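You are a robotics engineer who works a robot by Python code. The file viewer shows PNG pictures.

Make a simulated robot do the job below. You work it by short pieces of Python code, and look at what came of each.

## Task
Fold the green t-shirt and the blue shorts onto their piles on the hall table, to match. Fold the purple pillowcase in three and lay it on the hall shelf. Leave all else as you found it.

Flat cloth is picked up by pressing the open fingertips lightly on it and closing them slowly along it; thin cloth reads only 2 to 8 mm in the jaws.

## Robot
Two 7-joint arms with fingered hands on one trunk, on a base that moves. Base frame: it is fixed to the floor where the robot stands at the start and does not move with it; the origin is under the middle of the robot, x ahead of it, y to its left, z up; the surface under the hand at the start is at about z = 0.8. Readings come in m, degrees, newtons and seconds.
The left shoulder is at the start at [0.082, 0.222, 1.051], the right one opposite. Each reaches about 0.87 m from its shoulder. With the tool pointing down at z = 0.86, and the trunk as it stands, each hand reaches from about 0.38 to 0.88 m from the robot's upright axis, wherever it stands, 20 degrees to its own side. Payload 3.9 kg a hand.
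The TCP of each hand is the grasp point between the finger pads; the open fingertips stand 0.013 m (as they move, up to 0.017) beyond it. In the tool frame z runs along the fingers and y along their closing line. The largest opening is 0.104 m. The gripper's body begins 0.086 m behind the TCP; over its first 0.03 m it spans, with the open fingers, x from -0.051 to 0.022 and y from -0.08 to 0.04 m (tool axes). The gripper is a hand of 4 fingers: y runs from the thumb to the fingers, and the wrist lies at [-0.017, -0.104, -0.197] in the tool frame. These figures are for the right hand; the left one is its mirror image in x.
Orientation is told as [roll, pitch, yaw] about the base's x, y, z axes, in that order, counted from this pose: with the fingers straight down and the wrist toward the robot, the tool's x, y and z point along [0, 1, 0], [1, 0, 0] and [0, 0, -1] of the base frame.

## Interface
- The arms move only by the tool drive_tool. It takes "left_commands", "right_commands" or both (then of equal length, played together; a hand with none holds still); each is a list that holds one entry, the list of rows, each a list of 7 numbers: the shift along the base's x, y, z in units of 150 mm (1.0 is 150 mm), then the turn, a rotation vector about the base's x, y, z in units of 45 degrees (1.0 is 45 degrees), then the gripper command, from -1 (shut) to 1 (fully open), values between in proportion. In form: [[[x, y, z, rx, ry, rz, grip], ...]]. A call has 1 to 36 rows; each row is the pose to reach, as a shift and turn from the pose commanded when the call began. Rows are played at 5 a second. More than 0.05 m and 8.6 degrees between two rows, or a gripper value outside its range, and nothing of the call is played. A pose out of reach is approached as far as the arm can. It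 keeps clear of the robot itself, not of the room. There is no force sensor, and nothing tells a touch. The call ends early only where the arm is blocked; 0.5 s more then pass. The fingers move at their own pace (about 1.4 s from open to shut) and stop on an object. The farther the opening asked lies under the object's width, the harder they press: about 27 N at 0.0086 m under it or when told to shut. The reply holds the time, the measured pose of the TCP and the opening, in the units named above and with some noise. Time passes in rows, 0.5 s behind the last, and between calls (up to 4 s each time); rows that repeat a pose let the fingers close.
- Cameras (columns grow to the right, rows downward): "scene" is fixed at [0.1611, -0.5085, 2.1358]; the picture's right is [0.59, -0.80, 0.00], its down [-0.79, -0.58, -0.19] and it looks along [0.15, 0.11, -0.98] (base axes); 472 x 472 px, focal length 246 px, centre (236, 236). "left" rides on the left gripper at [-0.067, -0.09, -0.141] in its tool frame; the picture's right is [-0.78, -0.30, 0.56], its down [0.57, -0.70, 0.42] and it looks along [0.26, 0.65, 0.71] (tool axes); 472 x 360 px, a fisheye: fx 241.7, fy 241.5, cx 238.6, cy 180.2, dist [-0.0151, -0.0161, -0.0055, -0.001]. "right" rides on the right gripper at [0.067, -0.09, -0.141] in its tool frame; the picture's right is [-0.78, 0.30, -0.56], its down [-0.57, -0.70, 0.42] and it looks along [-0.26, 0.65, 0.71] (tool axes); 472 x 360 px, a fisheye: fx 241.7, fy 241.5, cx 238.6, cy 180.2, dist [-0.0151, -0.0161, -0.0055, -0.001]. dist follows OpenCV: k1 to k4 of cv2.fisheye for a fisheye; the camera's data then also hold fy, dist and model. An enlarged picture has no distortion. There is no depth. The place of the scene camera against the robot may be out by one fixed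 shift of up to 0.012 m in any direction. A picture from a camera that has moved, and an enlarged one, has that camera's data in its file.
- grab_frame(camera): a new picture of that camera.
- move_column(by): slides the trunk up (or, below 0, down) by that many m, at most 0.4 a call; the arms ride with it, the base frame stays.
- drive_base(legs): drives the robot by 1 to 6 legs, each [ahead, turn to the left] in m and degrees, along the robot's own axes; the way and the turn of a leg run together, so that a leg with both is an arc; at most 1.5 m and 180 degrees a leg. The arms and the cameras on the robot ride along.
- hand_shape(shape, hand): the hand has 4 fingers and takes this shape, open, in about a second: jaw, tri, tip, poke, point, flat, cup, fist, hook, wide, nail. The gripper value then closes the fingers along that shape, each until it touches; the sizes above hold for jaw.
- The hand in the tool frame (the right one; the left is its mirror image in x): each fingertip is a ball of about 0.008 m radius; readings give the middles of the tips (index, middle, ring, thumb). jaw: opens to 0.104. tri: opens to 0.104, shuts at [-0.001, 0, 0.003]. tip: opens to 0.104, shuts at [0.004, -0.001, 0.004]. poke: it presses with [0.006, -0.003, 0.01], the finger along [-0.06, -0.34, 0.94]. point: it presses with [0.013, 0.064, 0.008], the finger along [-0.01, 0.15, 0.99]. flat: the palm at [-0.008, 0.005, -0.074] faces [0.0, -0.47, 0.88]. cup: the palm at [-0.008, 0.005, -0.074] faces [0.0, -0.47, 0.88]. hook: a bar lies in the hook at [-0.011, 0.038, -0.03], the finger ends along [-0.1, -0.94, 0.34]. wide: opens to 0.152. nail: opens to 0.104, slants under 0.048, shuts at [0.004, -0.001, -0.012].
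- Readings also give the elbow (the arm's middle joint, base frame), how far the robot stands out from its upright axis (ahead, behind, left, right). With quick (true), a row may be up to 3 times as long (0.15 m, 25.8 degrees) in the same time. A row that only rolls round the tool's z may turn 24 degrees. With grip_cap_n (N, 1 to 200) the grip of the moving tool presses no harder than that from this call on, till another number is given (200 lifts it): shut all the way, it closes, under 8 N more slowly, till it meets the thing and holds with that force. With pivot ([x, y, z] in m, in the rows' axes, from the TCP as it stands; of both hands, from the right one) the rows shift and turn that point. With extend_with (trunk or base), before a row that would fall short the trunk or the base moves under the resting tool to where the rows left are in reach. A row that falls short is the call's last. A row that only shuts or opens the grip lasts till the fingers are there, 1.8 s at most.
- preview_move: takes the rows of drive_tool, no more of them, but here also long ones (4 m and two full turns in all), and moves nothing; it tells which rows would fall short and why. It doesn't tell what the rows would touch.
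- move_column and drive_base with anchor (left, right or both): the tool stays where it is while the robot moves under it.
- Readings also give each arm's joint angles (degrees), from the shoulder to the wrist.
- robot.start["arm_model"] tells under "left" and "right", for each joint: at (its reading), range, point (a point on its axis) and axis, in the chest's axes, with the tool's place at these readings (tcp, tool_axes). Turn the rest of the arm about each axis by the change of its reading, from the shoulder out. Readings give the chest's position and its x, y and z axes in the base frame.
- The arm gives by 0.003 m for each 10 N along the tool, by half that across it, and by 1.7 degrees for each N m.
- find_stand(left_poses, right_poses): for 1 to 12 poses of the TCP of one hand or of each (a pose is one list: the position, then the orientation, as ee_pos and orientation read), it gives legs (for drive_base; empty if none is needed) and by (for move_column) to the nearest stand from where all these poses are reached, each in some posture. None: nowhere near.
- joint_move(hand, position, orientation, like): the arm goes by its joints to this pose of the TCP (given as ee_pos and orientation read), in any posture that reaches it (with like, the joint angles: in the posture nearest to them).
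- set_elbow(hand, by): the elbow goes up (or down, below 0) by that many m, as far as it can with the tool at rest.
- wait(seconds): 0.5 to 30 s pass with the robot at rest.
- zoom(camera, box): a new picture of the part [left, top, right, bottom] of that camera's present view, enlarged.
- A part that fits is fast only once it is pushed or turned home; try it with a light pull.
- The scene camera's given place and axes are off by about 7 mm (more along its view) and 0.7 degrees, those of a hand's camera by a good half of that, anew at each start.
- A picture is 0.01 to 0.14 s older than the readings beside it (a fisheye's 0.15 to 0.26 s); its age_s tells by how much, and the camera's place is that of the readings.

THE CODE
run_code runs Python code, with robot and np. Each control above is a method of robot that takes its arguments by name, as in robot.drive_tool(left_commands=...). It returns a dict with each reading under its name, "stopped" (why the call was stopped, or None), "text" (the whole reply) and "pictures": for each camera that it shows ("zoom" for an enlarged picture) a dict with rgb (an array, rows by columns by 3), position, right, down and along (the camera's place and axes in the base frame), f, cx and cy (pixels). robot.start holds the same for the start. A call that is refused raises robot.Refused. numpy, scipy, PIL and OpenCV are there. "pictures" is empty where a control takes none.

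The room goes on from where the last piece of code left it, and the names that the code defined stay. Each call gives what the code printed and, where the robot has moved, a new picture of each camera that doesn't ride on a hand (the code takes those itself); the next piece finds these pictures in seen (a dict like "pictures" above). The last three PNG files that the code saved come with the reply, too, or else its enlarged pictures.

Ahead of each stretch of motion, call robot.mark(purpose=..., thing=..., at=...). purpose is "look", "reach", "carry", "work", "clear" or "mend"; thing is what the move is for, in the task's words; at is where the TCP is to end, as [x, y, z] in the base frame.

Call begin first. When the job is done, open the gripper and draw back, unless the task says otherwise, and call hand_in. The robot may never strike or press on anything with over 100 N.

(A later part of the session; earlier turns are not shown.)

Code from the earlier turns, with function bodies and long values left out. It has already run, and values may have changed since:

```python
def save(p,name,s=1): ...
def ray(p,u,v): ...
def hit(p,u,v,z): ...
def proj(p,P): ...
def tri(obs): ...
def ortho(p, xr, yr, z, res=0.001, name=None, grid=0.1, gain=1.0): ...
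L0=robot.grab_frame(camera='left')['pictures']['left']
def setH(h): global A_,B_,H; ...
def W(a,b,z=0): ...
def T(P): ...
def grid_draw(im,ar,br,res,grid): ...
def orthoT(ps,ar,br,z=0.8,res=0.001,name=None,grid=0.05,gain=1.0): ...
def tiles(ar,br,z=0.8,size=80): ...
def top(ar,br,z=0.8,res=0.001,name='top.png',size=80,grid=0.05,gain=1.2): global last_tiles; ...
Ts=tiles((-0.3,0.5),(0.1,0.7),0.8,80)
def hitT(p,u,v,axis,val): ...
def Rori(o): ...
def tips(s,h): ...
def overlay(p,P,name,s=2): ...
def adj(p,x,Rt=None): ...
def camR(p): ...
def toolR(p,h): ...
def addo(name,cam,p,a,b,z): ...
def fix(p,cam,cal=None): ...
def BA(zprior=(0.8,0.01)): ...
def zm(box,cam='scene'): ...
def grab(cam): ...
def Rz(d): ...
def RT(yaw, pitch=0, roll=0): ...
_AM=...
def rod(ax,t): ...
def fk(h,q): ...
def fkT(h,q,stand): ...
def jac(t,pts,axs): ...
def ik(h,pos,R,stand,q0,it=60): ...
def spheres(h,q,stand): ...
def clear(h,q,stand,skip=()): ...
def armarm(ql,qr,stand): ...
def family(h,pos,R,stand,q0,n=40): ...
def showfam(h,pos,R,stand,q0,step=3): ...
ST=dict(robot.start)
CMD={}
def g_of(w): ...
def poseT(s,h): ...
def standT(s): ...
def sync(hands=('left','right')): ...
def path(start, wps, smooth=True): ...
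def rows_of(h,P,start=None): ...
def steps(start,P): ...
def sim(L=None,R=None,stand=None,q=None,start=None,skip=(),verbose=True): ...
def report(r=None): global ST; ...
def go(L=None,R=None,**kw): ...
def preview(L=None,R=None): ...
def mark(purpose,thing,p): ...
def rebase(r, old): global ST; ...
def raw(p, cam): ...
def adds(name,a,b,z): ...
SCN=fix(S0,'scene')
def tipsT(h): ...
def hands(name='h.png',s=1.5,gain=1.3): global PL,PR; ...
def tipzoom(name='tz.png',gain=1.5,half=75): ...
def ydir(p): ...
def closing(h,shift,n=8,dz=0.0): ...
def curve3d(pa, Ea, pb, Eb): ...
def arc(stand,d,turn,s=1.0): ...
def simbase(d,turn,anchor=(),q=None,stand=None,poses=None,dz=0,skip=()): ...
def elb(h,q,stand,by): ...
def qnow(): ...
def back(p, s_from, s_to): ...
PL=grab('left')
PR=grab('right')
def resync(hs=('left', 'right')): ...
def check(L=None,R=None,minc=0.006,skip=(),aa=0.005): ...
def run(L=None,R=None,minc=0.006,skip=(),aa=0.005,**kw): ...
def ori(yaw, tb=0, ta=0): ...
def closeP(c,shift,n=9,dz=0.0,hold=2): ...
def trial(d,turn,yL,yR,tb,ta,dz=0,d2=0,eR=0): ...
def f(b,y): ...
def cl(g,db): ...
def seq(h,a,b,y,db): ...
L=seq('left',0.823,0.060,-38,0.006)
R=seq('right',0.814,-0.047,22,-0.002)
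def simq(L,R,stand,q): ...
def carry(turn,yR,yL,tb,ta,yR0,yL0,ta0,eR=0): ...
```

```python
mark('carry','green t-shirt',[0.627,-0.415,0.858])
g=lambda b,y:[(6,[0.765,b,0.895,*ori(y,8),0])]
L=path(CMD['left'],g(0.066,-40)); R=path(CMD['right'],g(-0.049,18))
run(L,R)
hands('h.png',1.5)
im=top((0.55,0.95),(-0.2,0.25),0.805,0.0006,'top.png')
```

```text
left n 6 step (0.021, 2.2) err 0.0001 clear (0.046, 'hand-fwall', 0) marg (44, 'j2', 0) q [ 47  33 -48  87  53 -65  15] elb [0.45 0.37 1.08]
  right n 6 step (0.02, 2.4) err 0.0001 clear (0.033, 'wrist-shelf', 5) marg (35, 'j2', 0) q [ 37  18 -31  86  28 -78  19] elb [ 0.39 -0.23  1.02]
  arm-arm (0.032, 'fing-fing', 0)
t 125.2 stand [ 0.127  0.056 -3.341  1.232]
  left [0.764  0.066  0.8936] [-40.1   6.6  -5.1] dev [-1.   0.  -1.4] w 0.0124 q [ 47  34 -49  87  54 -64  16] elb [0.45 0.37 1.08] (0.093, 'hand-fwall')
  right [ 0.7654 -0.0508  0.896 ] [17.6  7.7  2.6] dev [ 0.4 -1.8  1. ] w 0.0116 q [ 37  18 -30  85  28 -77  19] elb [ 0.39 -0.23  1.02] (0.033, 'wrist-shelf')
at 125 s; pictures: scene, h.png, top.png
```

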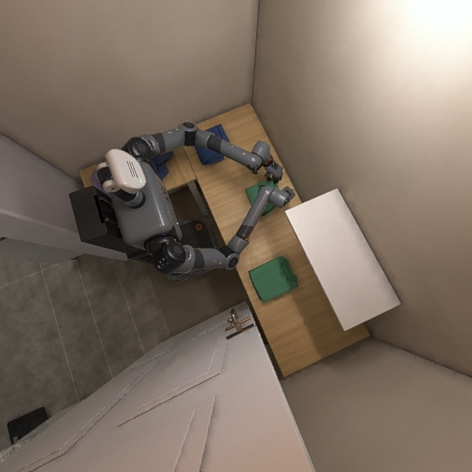

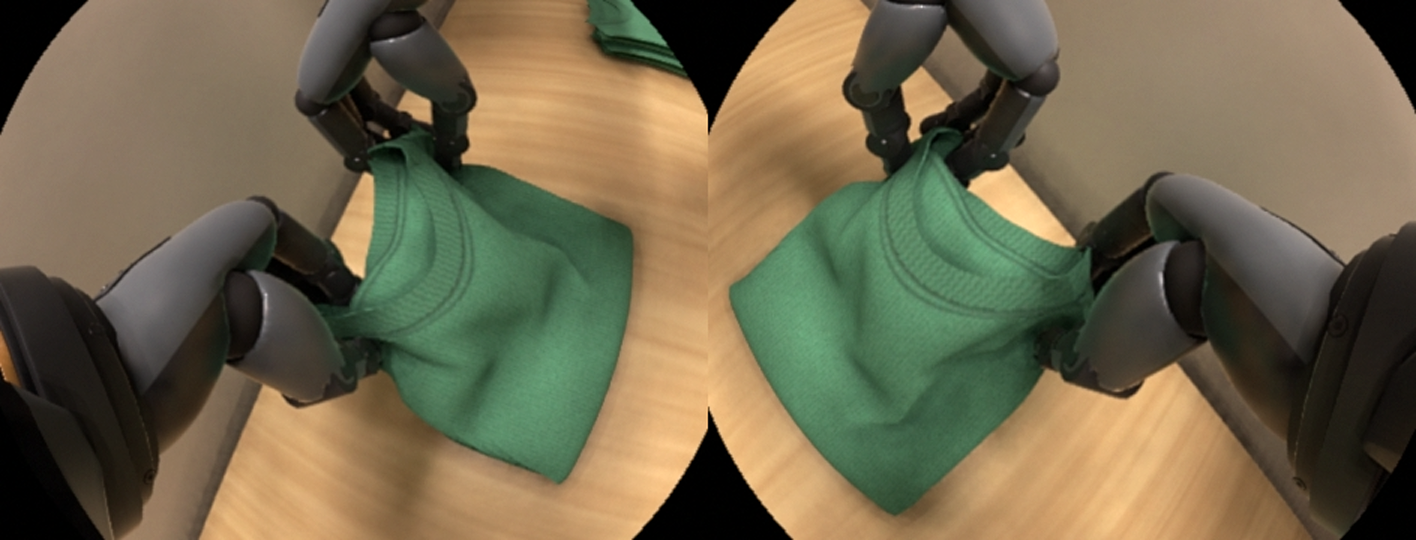

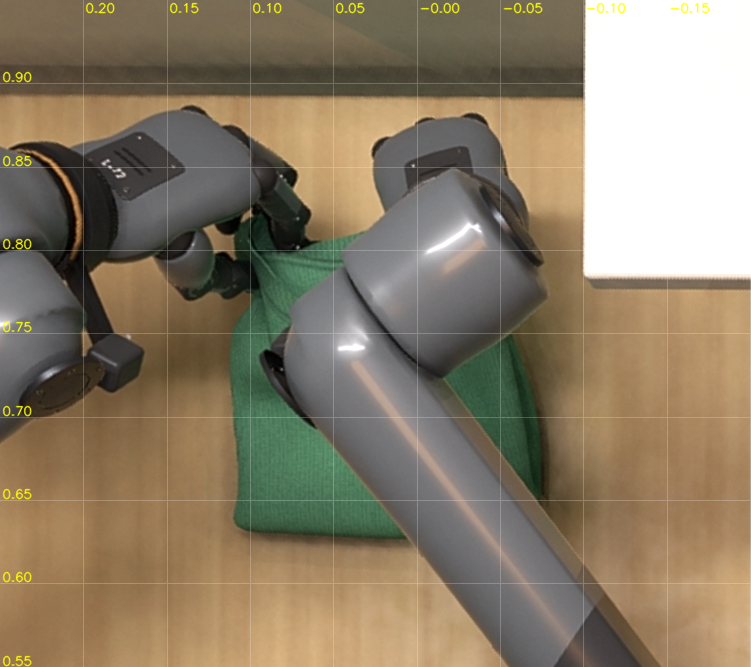

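```python
g=lambda b,y:[(4,[0.68,b,0.985,*ori(y,0),0]),(4,[0.63,b,1.04,*ori(y,-8),0])]
L=path(CMD['left'],g(0.066,-42)); R=path(CMD['right'],g(-0.049,14))
run(L,R)
hands('h.png',1.5)
im=top((0.45,0.95),(-0.25,0.25),0.9,0.0007,'top.png')
q,s2=simbase(0,-33)
```

```text
left n 8 step (0.041, 2.7) err 0.0001 clear (0.104, 'hand-fwall', 0) marg (9, 'j4', 7) q [ 38  49 -43 135  39 -77  36] elb [0.41 0.45 1.09]
  right n 8 step (0.041, 3.0) err 0.0001 clear (0.03, 'wrist-shelf', 0) marg (11, 'j4', 7) q [ 22  24 -31 133  12 -97  32] elb [ 0.32 -0.27  0.99]
  arm-arm (0.034, 'fing-fing', 0)
t 127.5 stand [ 0.127  0.056 -3.344  1.232]
  left [0.6315 0.0668 1.0392] [-42.   -5.7   5.4] dev [ 1.5  0.8 -0.8] w 0.0112 q [ 38  49 -44 134  38 -77  36] elb [0.41 0.45 1.1 ] (0.12, 'upper-lwall')
  right [ 0.6294 -0.0512  1.039 ] [13.7 -7.7 -1.6] dev [-0.6 -2.2 -1. ] w 0.0116 q [ 22  24 -31 133  12 -96  33] elb [ 0.32 -0.28  0.99] (0.077, 'hand-shelf')
 base -> [  0.127   0.056 -36.344   1.232] err 0.0000 {'left': (0.048, 'fing-shelf', np.float64(0.73)), 'right': (0.046, 'fing-shelf', np.float64(0.27)), 'aa': (0.038, 'fing-fing')}
    left [ 38  49 -44 134  38 -77  36] elb [0.58 0.23 1.09] tcp [ 0.555 -0.21   1.036]
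    right [ 22  24 -31 133  12 -96  33] elb [ 0.11 -0.33  0.99] tcp [ 0.491 -0.308  1.034]
at 131 s; pictures: scene, h.png, top.png
```

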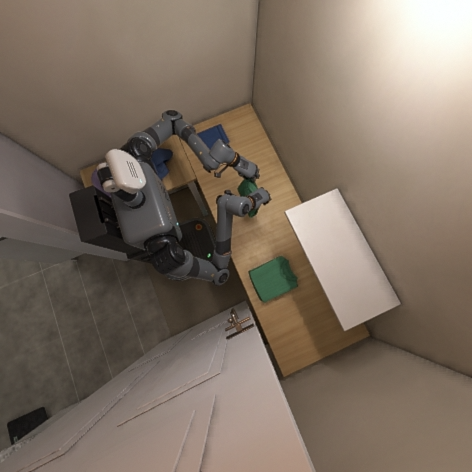

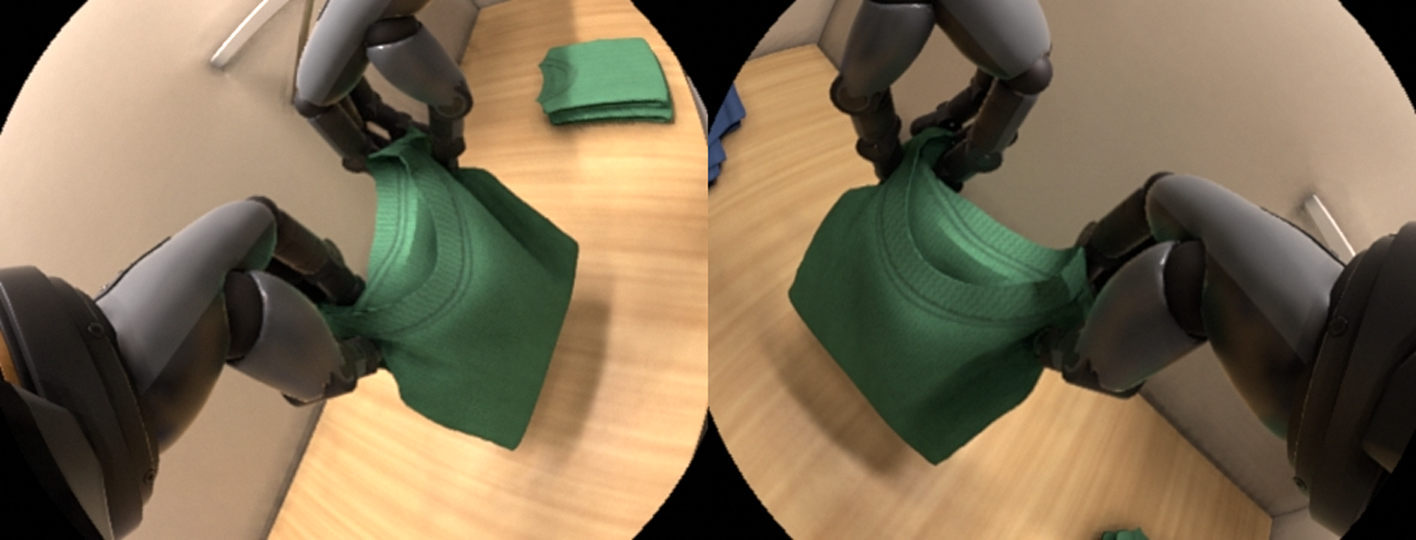

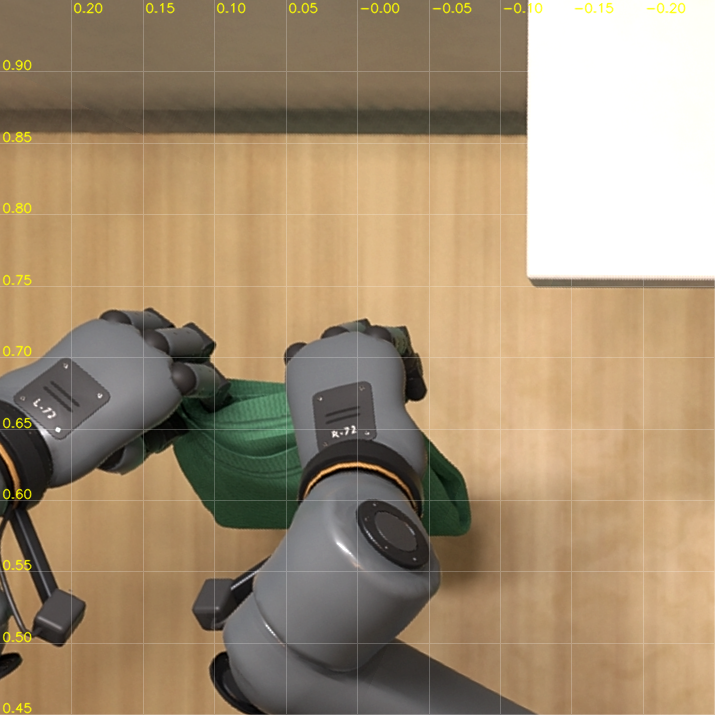

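```python
def tl(a,b): X,e=tri([(PL,a[0]/1.5,a[1]/1.5),(PR,(b[0]-708)/1.5,b[1]/1.5)]); return np.round(T(X),3),round(e[0],4)
print(tl((515,448),(790,293)),tl((578,245),(938,464)))
old=standT(ST); r=robot.drive_base(legs=[[0.0,-33]]); rebase(r,old)
resync()
```

```text
(array([0.586, 0.099, 0.885]), 0.0045) (array([ 0.58 , -0.078,  0.887]), 0.0045)
t 135.2 stand [  0.127   0.055 -35.847   1.232]
  left [ 0.5562 -0.2067  1.0394] [-75.   -5.9   5.5] dev [-0.2 -0.4 -0.6] w 0.0111 q [ 38  50 -44 134  38 -77  35] elb [0.57 0.24 1.09] (0.074, 'hand-shelf')
  right [ 0.4938 -0.3046  1.0387] [-18.8  -7.7  -1.7] dev [-0.8 -1.3 -1.3] w 0.0112 q [ 22  24 -31 133  12 -96  32] elb [ 0.11 -0.33  0.99] (0.122, 'upper-door')
at 135 s; pictures: scene
```

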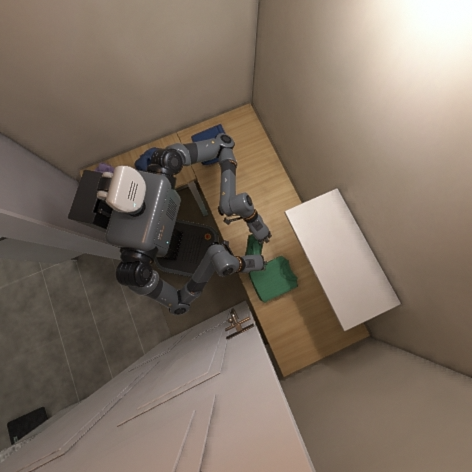

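```python
L=path(CMD['left'],[(9,[0.52,-0.352,1.015,*ori(-54,4,-12),0])]); R=path(CMD['right'],[(9,[0.52,-0.467,1.015,*ori(0,4,-12),0])])
run(L,R)
hands('h.png',1.5)
im=top((0.35,0.75),(-0.6,-0.2),0.85,0.0006,'top.png')
```

```text
left n 9 step (0.025, 4.1) err 0.0001 clear (0.074, 'fing-shelf', 0) marg (10, 'j4', 0) q [ 48  24 -53 110  23 -78  61] elb [0.54 0.1  1.06]
  right n 9 step (0.028, 3.8) err 0.0001 clear (0.009, 'fore-handle', 8) marg (11, 'j4', 0) q [ 34  35 -20 107  38 -88  -1] elb [ 0.13 -0.39  1.05]
  arm-arm (0.034, 'cam-cam', 3)
t 138.3 stand [  0.127   0.055 -35.852   1.232]
  left [ 0.5216 -0.3537  1.0179] [-54.1  -7.2 -10. ] dev [ 1.6 -1.7  2.9] w 0.0111 q [ 47  23 -53 109  23 -78  60] elb [0.55 0.1  1.06] (0.105, 'hand-shelf')
  right [ 0.52   -0.4677  1.0192] [ -1.2   3.8 -11.6] dev [ 0.  -0.7  4.2] w 0.009 q [ 34  34 -20 107  38 -88  -1] elb [ 0.13 -0.39  1.05] (0.008, 'fore-handle')
at 139 s; pictures: scene, h.png, top.png
```

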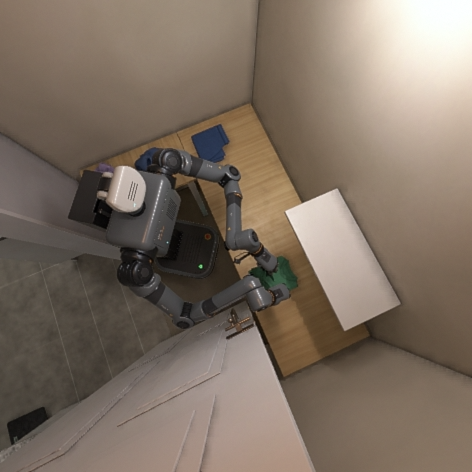

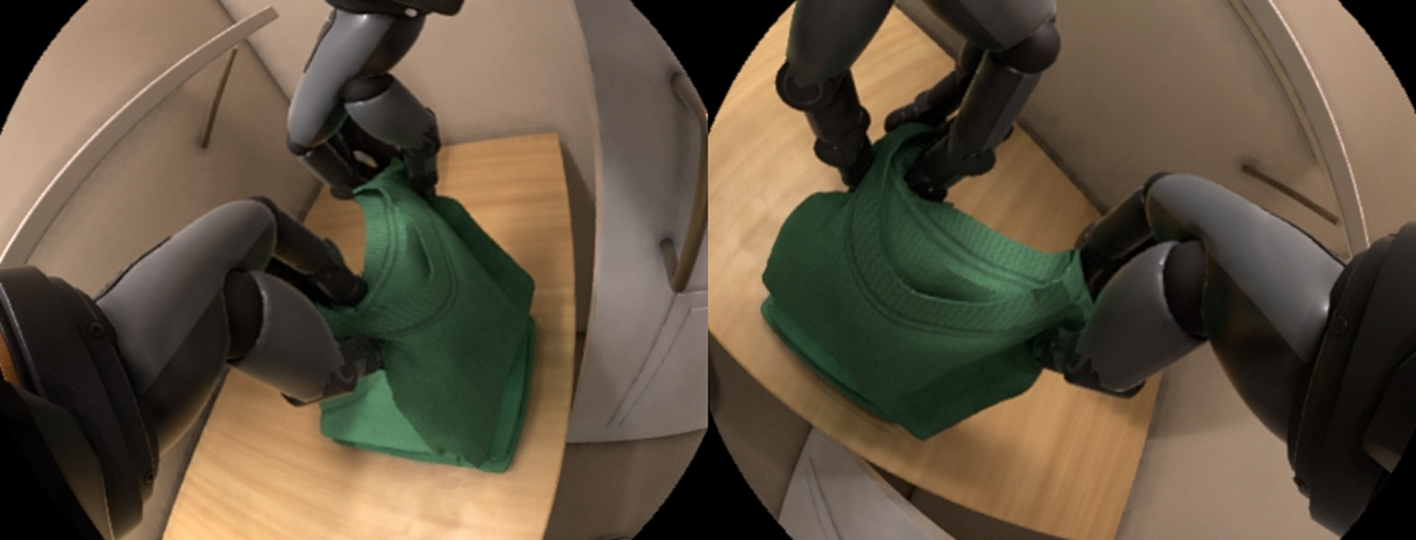

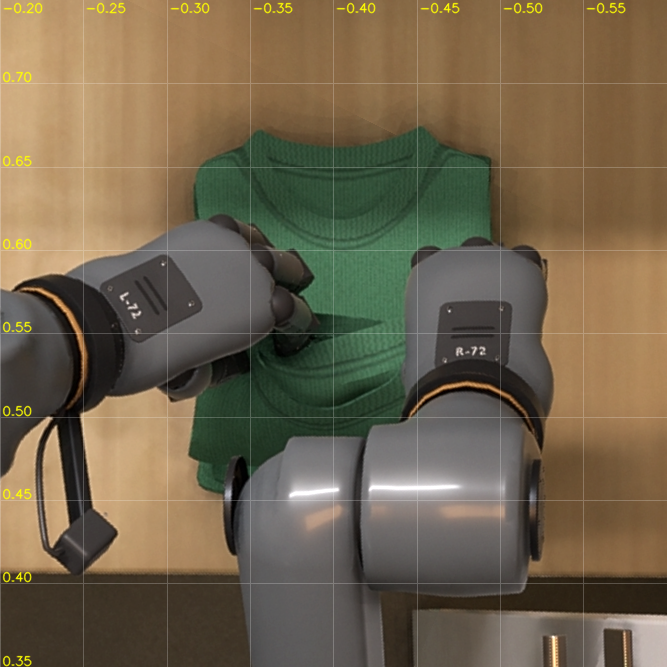

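```python
print(tl((478,468),(763,275)),tl((534,283),(922,438)))
resync()
sd=standT(ST)
g=lambda b,y,y0:[(3,[0.522,b,0.982,*ori(y,6,-10),0]),(4,[0.578,b,0.925,*ori((y+y0)/2,10,-8),0]),(5,[0.622,b,0.858,*ori(y0,14,-4),0])]
L=path(CMD['left'],g(-0.354,-54,-46)); R=path(CMD['right'],g(-0.469,0,6))
for e in(0,-0.04,-0.07):
    q=qnow()
    if e: q['right']=elb('right',q['right'],sd,e)
    print(e,np.round(q['right']),simq(L,R,sd,q)[1:])
```

```text
(array([ 0.477, -0.317,  0.872]), 0.0011) (array([ 0.45 , -0.487,  0.876]), 0.0002)
0 [ 34.  34. -20. 107.  38. -88.  -1.] (np.float64(0.0003), (0.005, 'fore-handle', 'right', 3), (0.034, 'cam-cam', 9), 27)
-0.04 [ 33.  13.  -6. 104.  20. -97. -17.] (np.float64(0.0003), (0.011, 'wrist-bolt', 'right', 0), (0.028, 'cam-fore', 0), 18)
-0.07 [ 33.   5.  -1. 103.  13. -99. -23.] (np.float64(0.0003), (0.011, 'wrist-bolt', 'right', 0), (0.017, 'cam-fore', 0), 16)
at 139 s; pictures: none, as the robot has not moved
```

```python
r=robot.set_elbow(hand='right',by=-0.03); report(r); resync()
L=path(CMD['left'],[(4,[0.510,-0.358,0.984,*ori(-50,5,-10),0]),(5,[0.572,-0.357,0.925,*ori(-48,10,-8),0]),(5,[0.622,-0.356,0.860,*ori(-45,15,-4),0])])
R=path(CMD['right'],[(4,[0.529,-0.471,0.982,*ori(4,5,-10),0]),(5,[0.578,-0.472,0.925,*ori(6,10,-8),0]),(5,[0.616,-0.472,0.860,*ori(10,15,-4),0])])
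run(L,R,minc=0.004)
hands('h.png',1.5)
im=top((0.35,0.75),(-0.6,-0.2),0.85,0.0006,'top.png')
```

```text
t 139.7 stand [  0.127   0.055 -35.852   1.231]
  left [ 0.5205 -0.3523  1.0168] [-54.1  -7.2 -10. ] dev [-1.1  1.4 -1.1] w 0.0111 q [ 47  23 -53 109  23 -78  60] elb [0.55 0.1  1.06] (0.105, 'hand-shelf')
  right [ 0.52   -0.4677  1.0189] [ -1.2   3.8 -11.5] dev [ 0.   0.  -0.3] w 0.0091 q [ 32  22 -12 105  28 -94 -10] elb [ 0.16 -0.35  1.02] (0.009, 'wrist-bolt')
  left n 14 step (0.022, 1.9) err 0.0002 clear (0.051, 'wrist-shelf', 12) marg (35, 'j4', 0) q [ 47  19 -53  77  35 -63  52] elb [0.53 0.09 1.05]
  right n 14 step (0.02, 2.1) err 0.0003 clear (0.01, 'wrist-bolt', 0) marg (21, 'j6', 0) q [ 53  13 -21  50  39 -75 -25] elb [ 0.26 -0.33  1.08]
  arm-arm (0.026, 'cam-fore', 4)
t 143.3 stand [  0.127   0.055 -35.86    1.233]
  left [ 0.6208 -0.3561  0.8634] [-46.8   7.7 -13.6] dev [-1.2 -0.1  3.4] w 0.011 q [ 47  19 -52  76  36 -62  51] elb [0.53 0.08 1.06] (0.052, 'wrist-shelf')
  right [ 0.6165 -0.4712  0.8614] [ 8.7 15.4 -1.3] dev [0.5 0.8 1.4] w 0.009 q [ 53  13 -21  49  39 -74 -25] elb [ 0.26 -0.33  1.08] (0.037, 'fore-handle')
at 143 s; pictures: scene, h.png, top.png
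```

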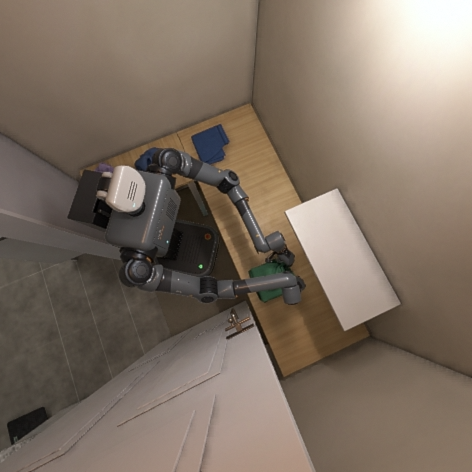

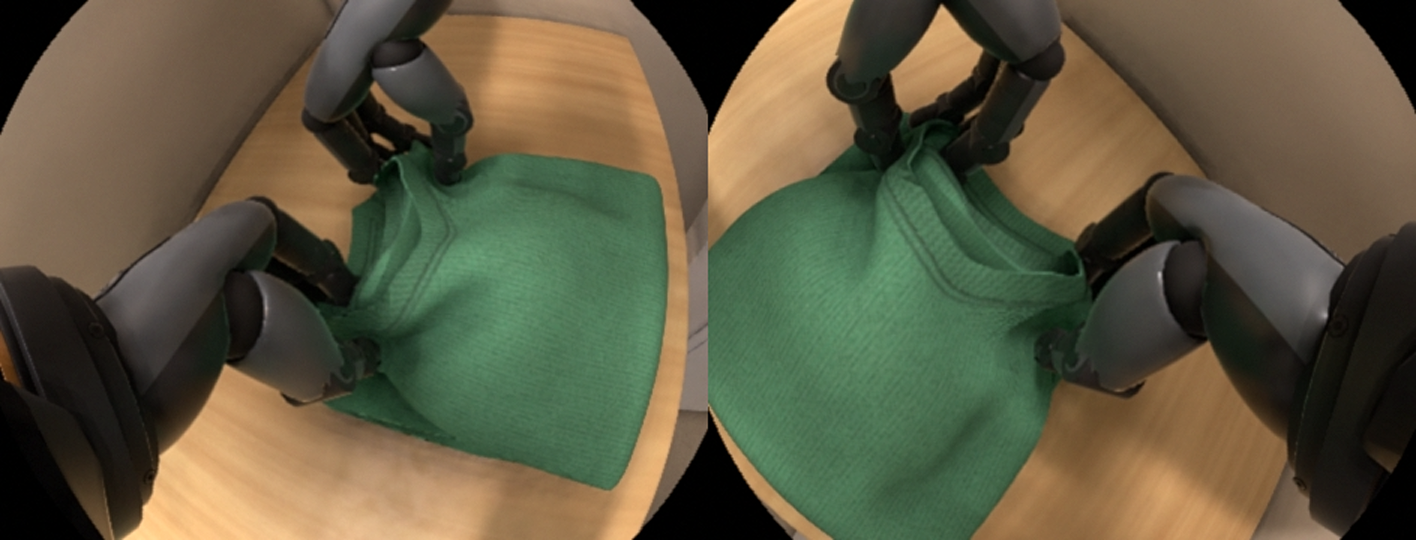

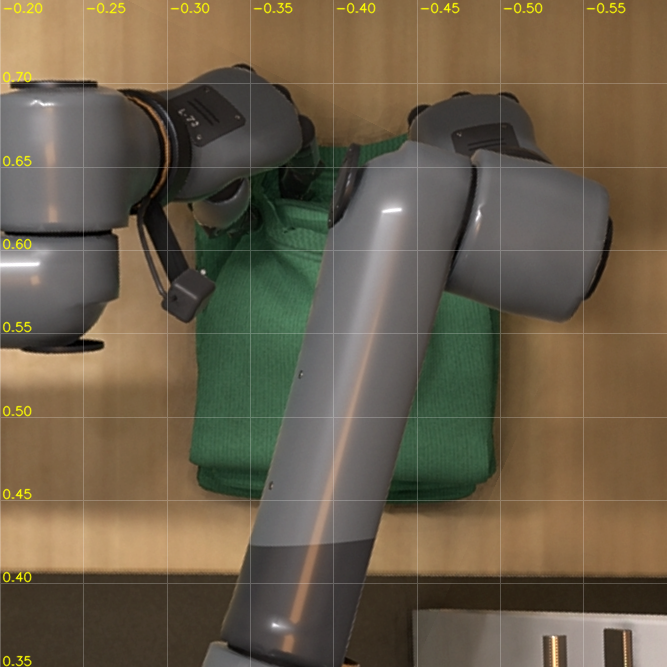

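```python
mark('clear','green t-shirt',[0.65,-0.415,0.89])
L=path(CMD['left'],[(6,[0.642,-0.362,0.861,*ori(-45,6,-3),0.055]),(4,[0.655,-0.362,0.888,*ori(-45,-4,-3),0.06])])
R=path(CMD['right'],[(6,[0.640,-0.469,0.861,*ori(10,6,-3),0.055]),(4,[0.652,-0.469,0.888,*ori(8,-4,-3),0.06])])
run(L,R,minc=0.004)
hands('h.png',1.5)
tipzoom(half=120)
```

```text
left n 10 step (0.01, 3.3) err 0.0002 clear (0.051, 'wrist-shelf', 0) marg (41, 'j2', 2) q [ 50  19 -58  78  17 -64  58] elb [0.54 0.08 1.06]
  right n 10 step (0.01, 3.4) err 0.0002 clear (0.029, 'fore-handle', 9) marg (36, 'j2', 0) q [ 44  14 -15  64  40 -64 -27] elb [ 0.23 -0.33  1.05]
  arm-arm (0.026, 'cam-cam', 9)
t 145.9 stand [  0.126   0.056 -35.852   1.233]
  left [ 0.6544 -0.3613  0.8903] [-45.4  -5.2   0.6] dev [-0.6  0.7  2.3] w 0.0574 q [ 50  20 -59  78  17 -64  59] elb [0.54 0.08 1.06] (0.067, 'wrist-shelf')
  right [ 0.6514 -0.4688  0.8876] [ 7.9 -3.2 -3.4] dev [-0.6  0.2 -0.4] w 0.0593 q [ 44  14 -16  63  40 -63 -26] elb [ 0.23 -0.33  1.05] (0.029, 'fore-handle')
at 146 s; pictures: scene, h.png, tz.png
```

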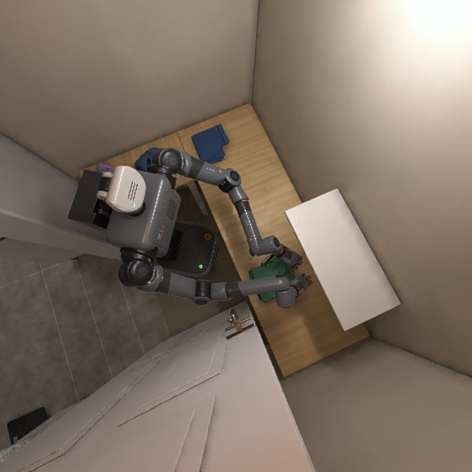

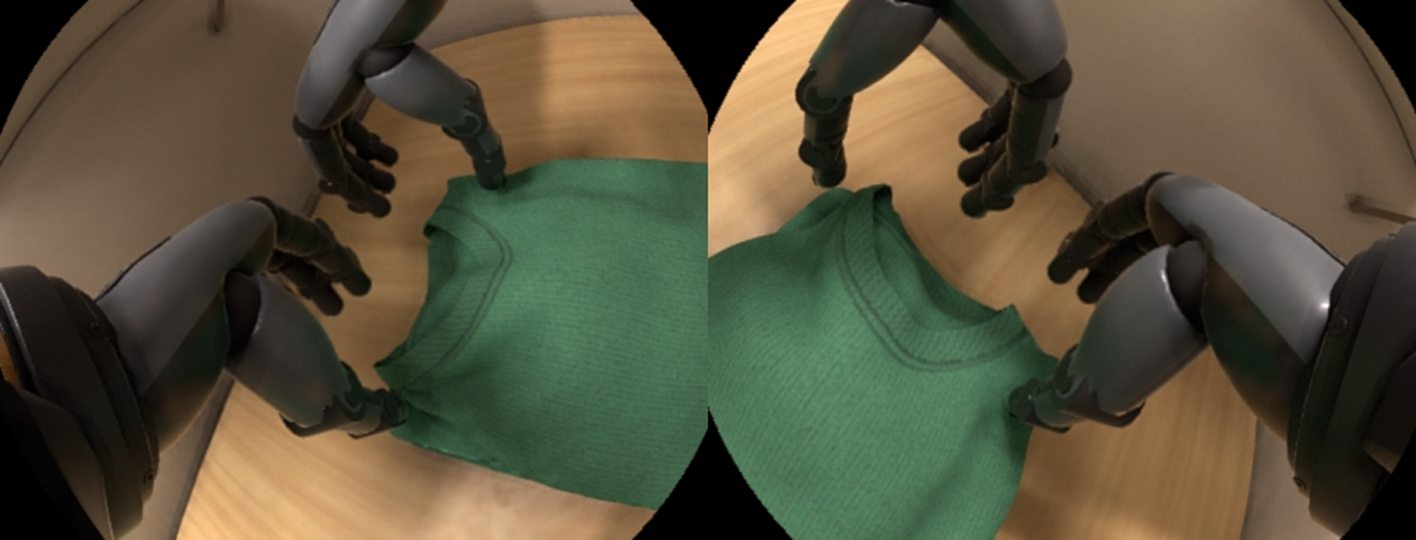

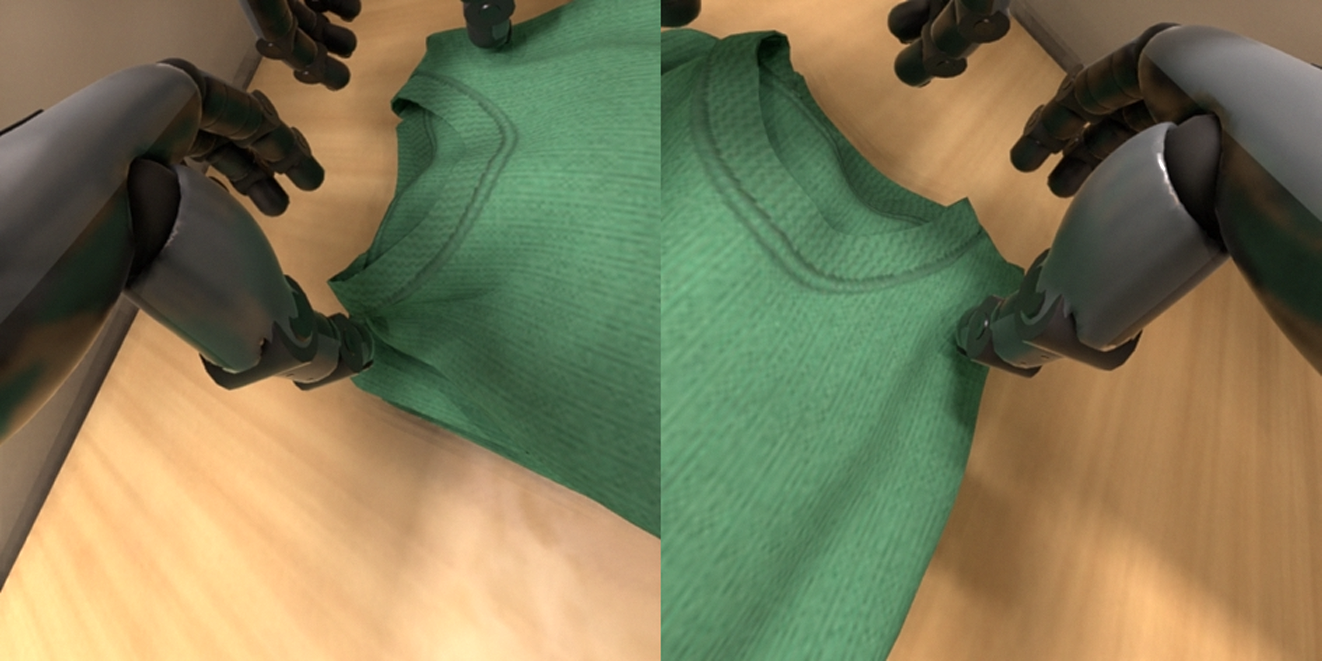

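```python
L=path(CMD['left'],[(3,[0.635,-0.34,0.925,*ori(-48,-6,-3),0.06]),(9,[0.62,-0.06,0.95,*ori(-60,0,0),0.06])])
R=path(CMD['right'],[(3,[0.63,-0.45,0.925,*ori(4,-6,-5),0.06]),(9,[0.52,-0.26,0.95,*ori(-15,0,0),0.06])])
mark('clear','green t-shirt',R[-1])
run(L,R,minc=0.004)
hands('h.png',1.5)
im=top((0.40,0.75),(-0.58,-0.23),0.85,0.0004,'top.png',size=70,gain=1.4)
u,v=proj(PL,W(0.60,-0.40,0.84)); print(u,v)
z=zm([u-55,max(0,v-55),u+55,max(0,v-55)+110],'left'); z['rgb']=np.clip(z['rgb']*1.6,0,255); save(z,'zl.png',1.8)
```

```text
left n 12 step (0.044, 2.1) err 0.0001 clear (0.054, 'hand-shelf', 6) marg (5, 'j4', 10) q [ 10  76 -31 139  42 -57  41] elb [0.52 0.38 1.15]
  right n 12 step (0.034, 3.1) err 0.0001 clear (0.029, 'fore-handle', 0) marg (23, 'j6', 10) q [ 13   4 -33 119   0 -92  18] elb [ 0.13 -0.22  0.95]
  arm-arm (0.024, 'cam-cam', 1)
t 148.8 stand [  0.126   0.056 -35.86    1.232]
  left [ 0.6204 -0.0596  0.9513] [-60.3  -0.1  -0.1] dev [0.4 0.4 1.3] w 0.0575 q [ 10  77 -32 139  42 -56  42] elb [0.52 0.39 1.15] (0.125, 'hand-shelf')
  right [ 0.521  -0.2596  0.9494] [-15.2  -0.1   0.2] dev [ 1.   0.4 -0.6] w 0.0594 q [ 17  14 -37 121   7 -90  28] elb [ 0.12 -0.27  0.96] (0.153, 'hand-shelf')
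303.15288262610505 60.62054609233945
at 149 s; pictures: scene, h.png, top.png, zl.png
```

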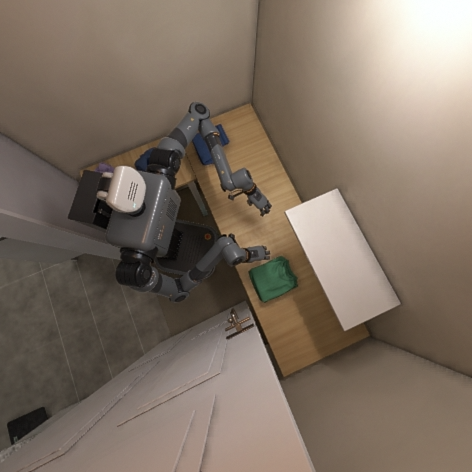

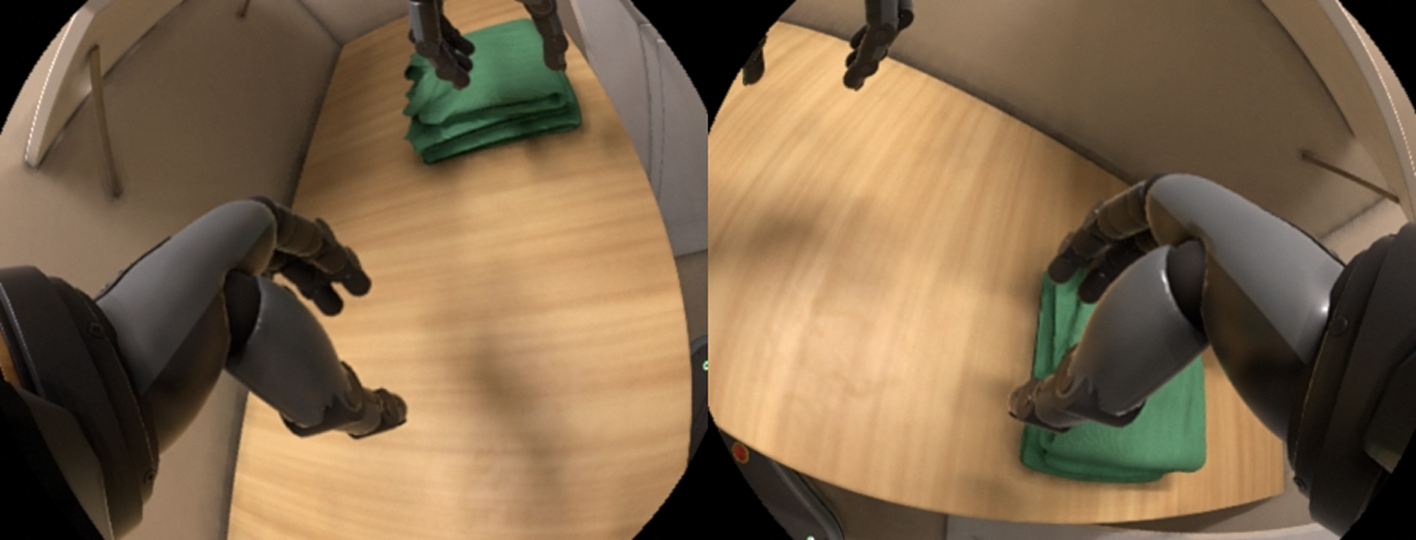

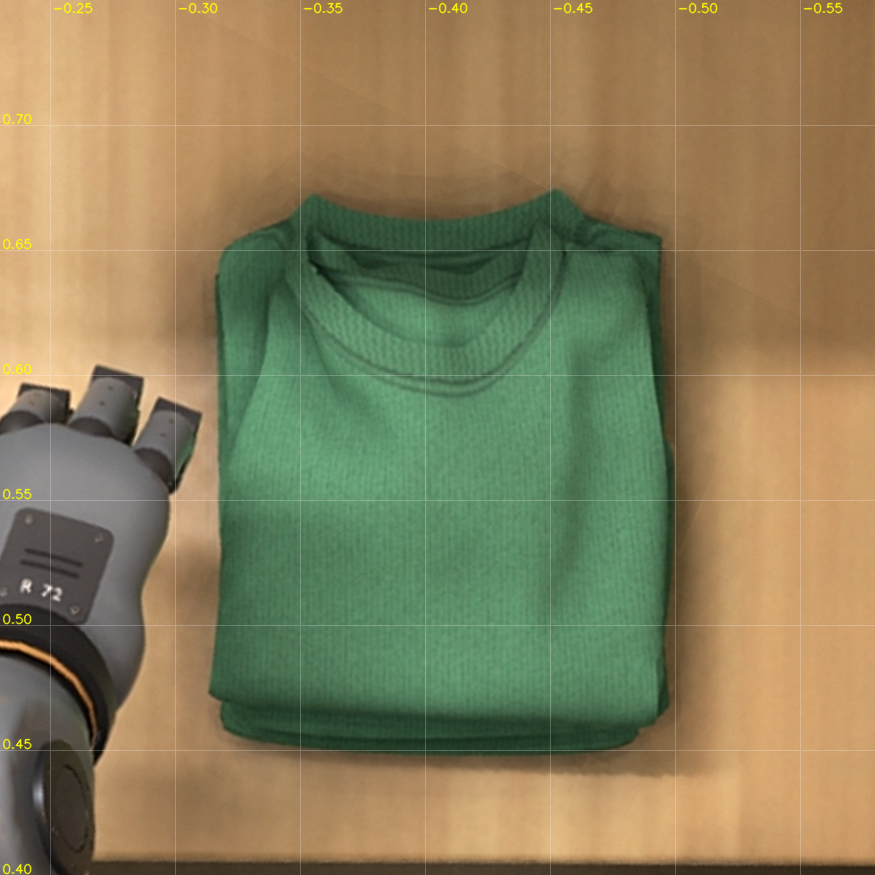

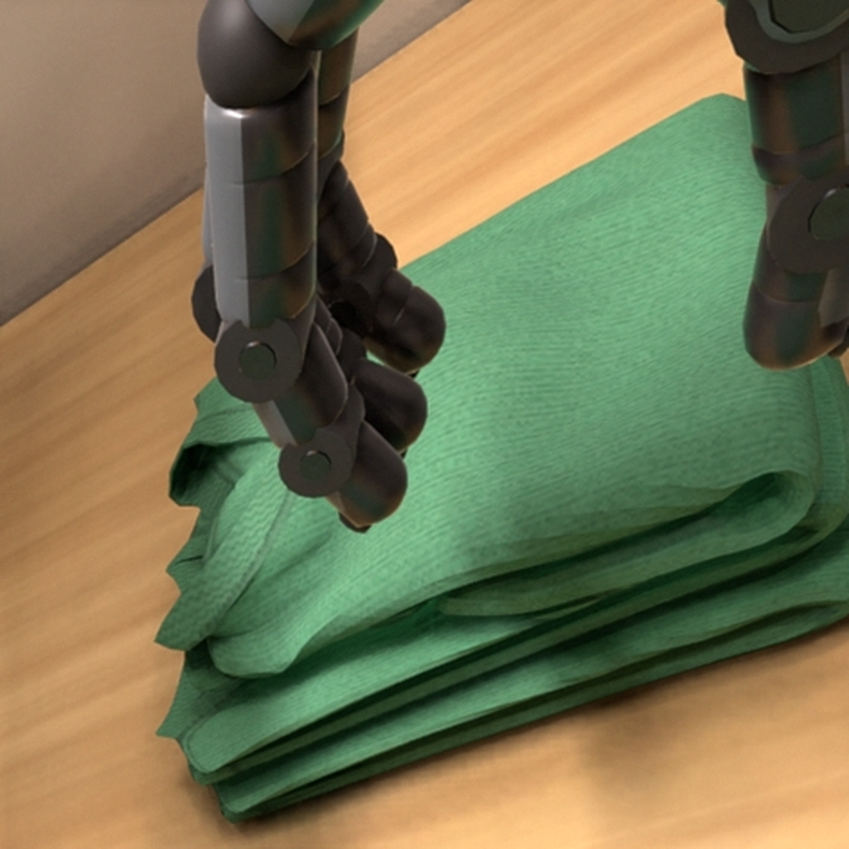

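```python
ZL=z
def sp(a,b,z): u,v=proj(SCN,W(a,b,z)); return (SCN,float(u),float(v))
for nm,(u,v),(a,b) in [('collar L',(158,643),(0.657,-0.354)),('collar R',(170,490),(0.66,-0.447)),('shoulder L',(215,670),(0.635,-0.342)),('fold R',(722,95),(0.461,-0.492)),('pile collar L',(160,735),(0.672,-0.355))]:
    X,e=tri([(ZL,u/1.8,v/1.8),sp(a,b,0.85)]); print(nm,np.round(T(X),3),np.round(e,4))
u,v=proj(PL,W(0.60,-0.33,0.845)); z=zm([u-30,v-30,u+30,v+30],'left'); z['rgb']=np.clip(z['rgb']*2.0,0,255); save(z,'zl.png',2)
u,v=proj(PR,W(0.55,-0.34,0.845)); z=zm([u-80,v-100,u+120,v+100],'right'); z['rgb']=np.clip(z['rgb']*1.8,0,255); save(z,'zr.png',2)
```

```text
collar L [ 0.656 -0.353  0.864] [0.0022 0.0022]
collar R [ 0.66  -0.446  0.861] [0.0018 0.0018]
shoulder L [ 0.638 -0.341  0.853] [0.0032 0.0032]
fold R [ 0.465 -0.491  0.864] [0.0047 0.0047]
pile collar L [ 0.677 -0.355  0.825] [0.0001 0.0001]
at 149 s; pictures: zl.png, zr.png
```

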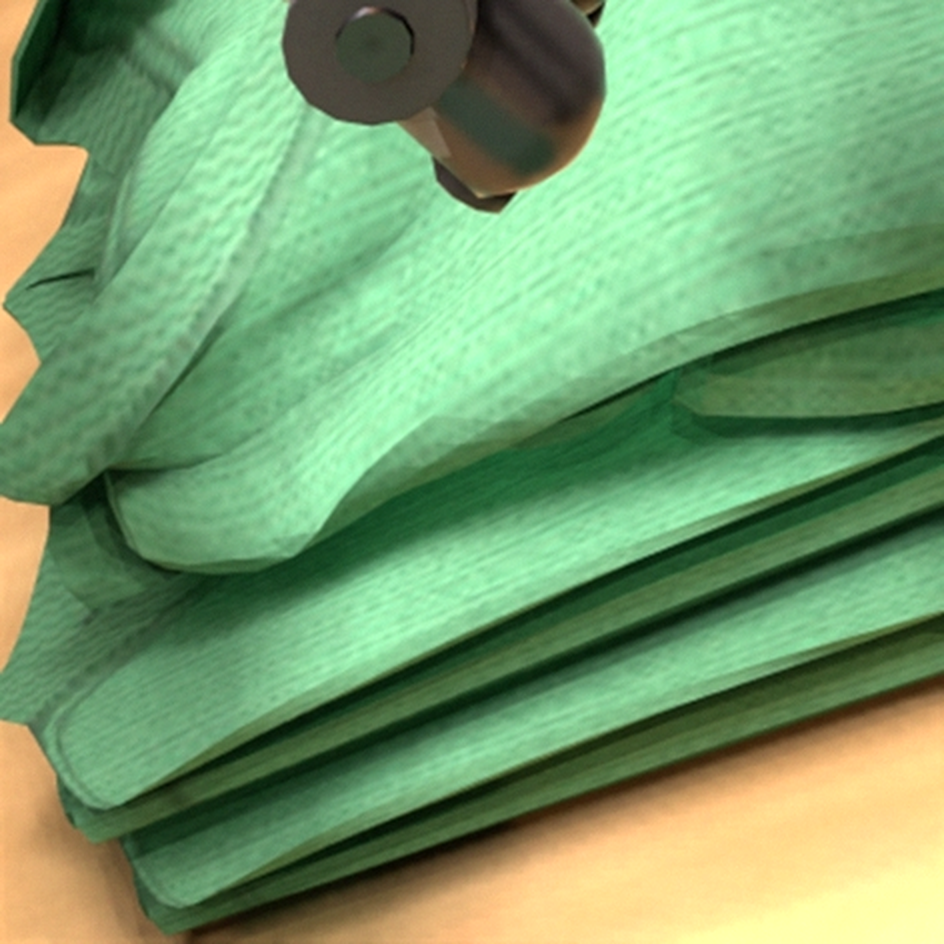

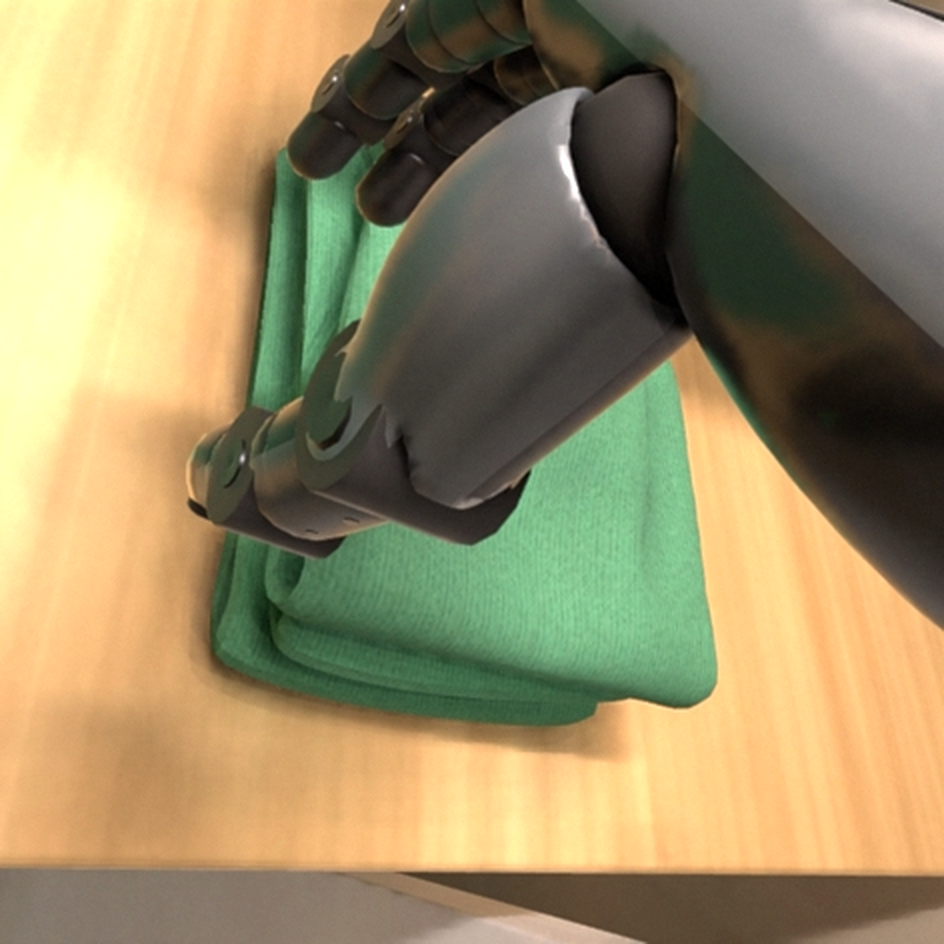

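```python
Ts_=[fix(t,'scene') for t in Ts]
orthoT(Ts_,(0.08,0.40),(0.30,0.62),0.82,0.00035,'side.png',0.05,1.9)
l0=fix(L0,'left'); save(l0,'l0.png',2)
```

```text
at 149 s; pictures: side.png, l0.png
```

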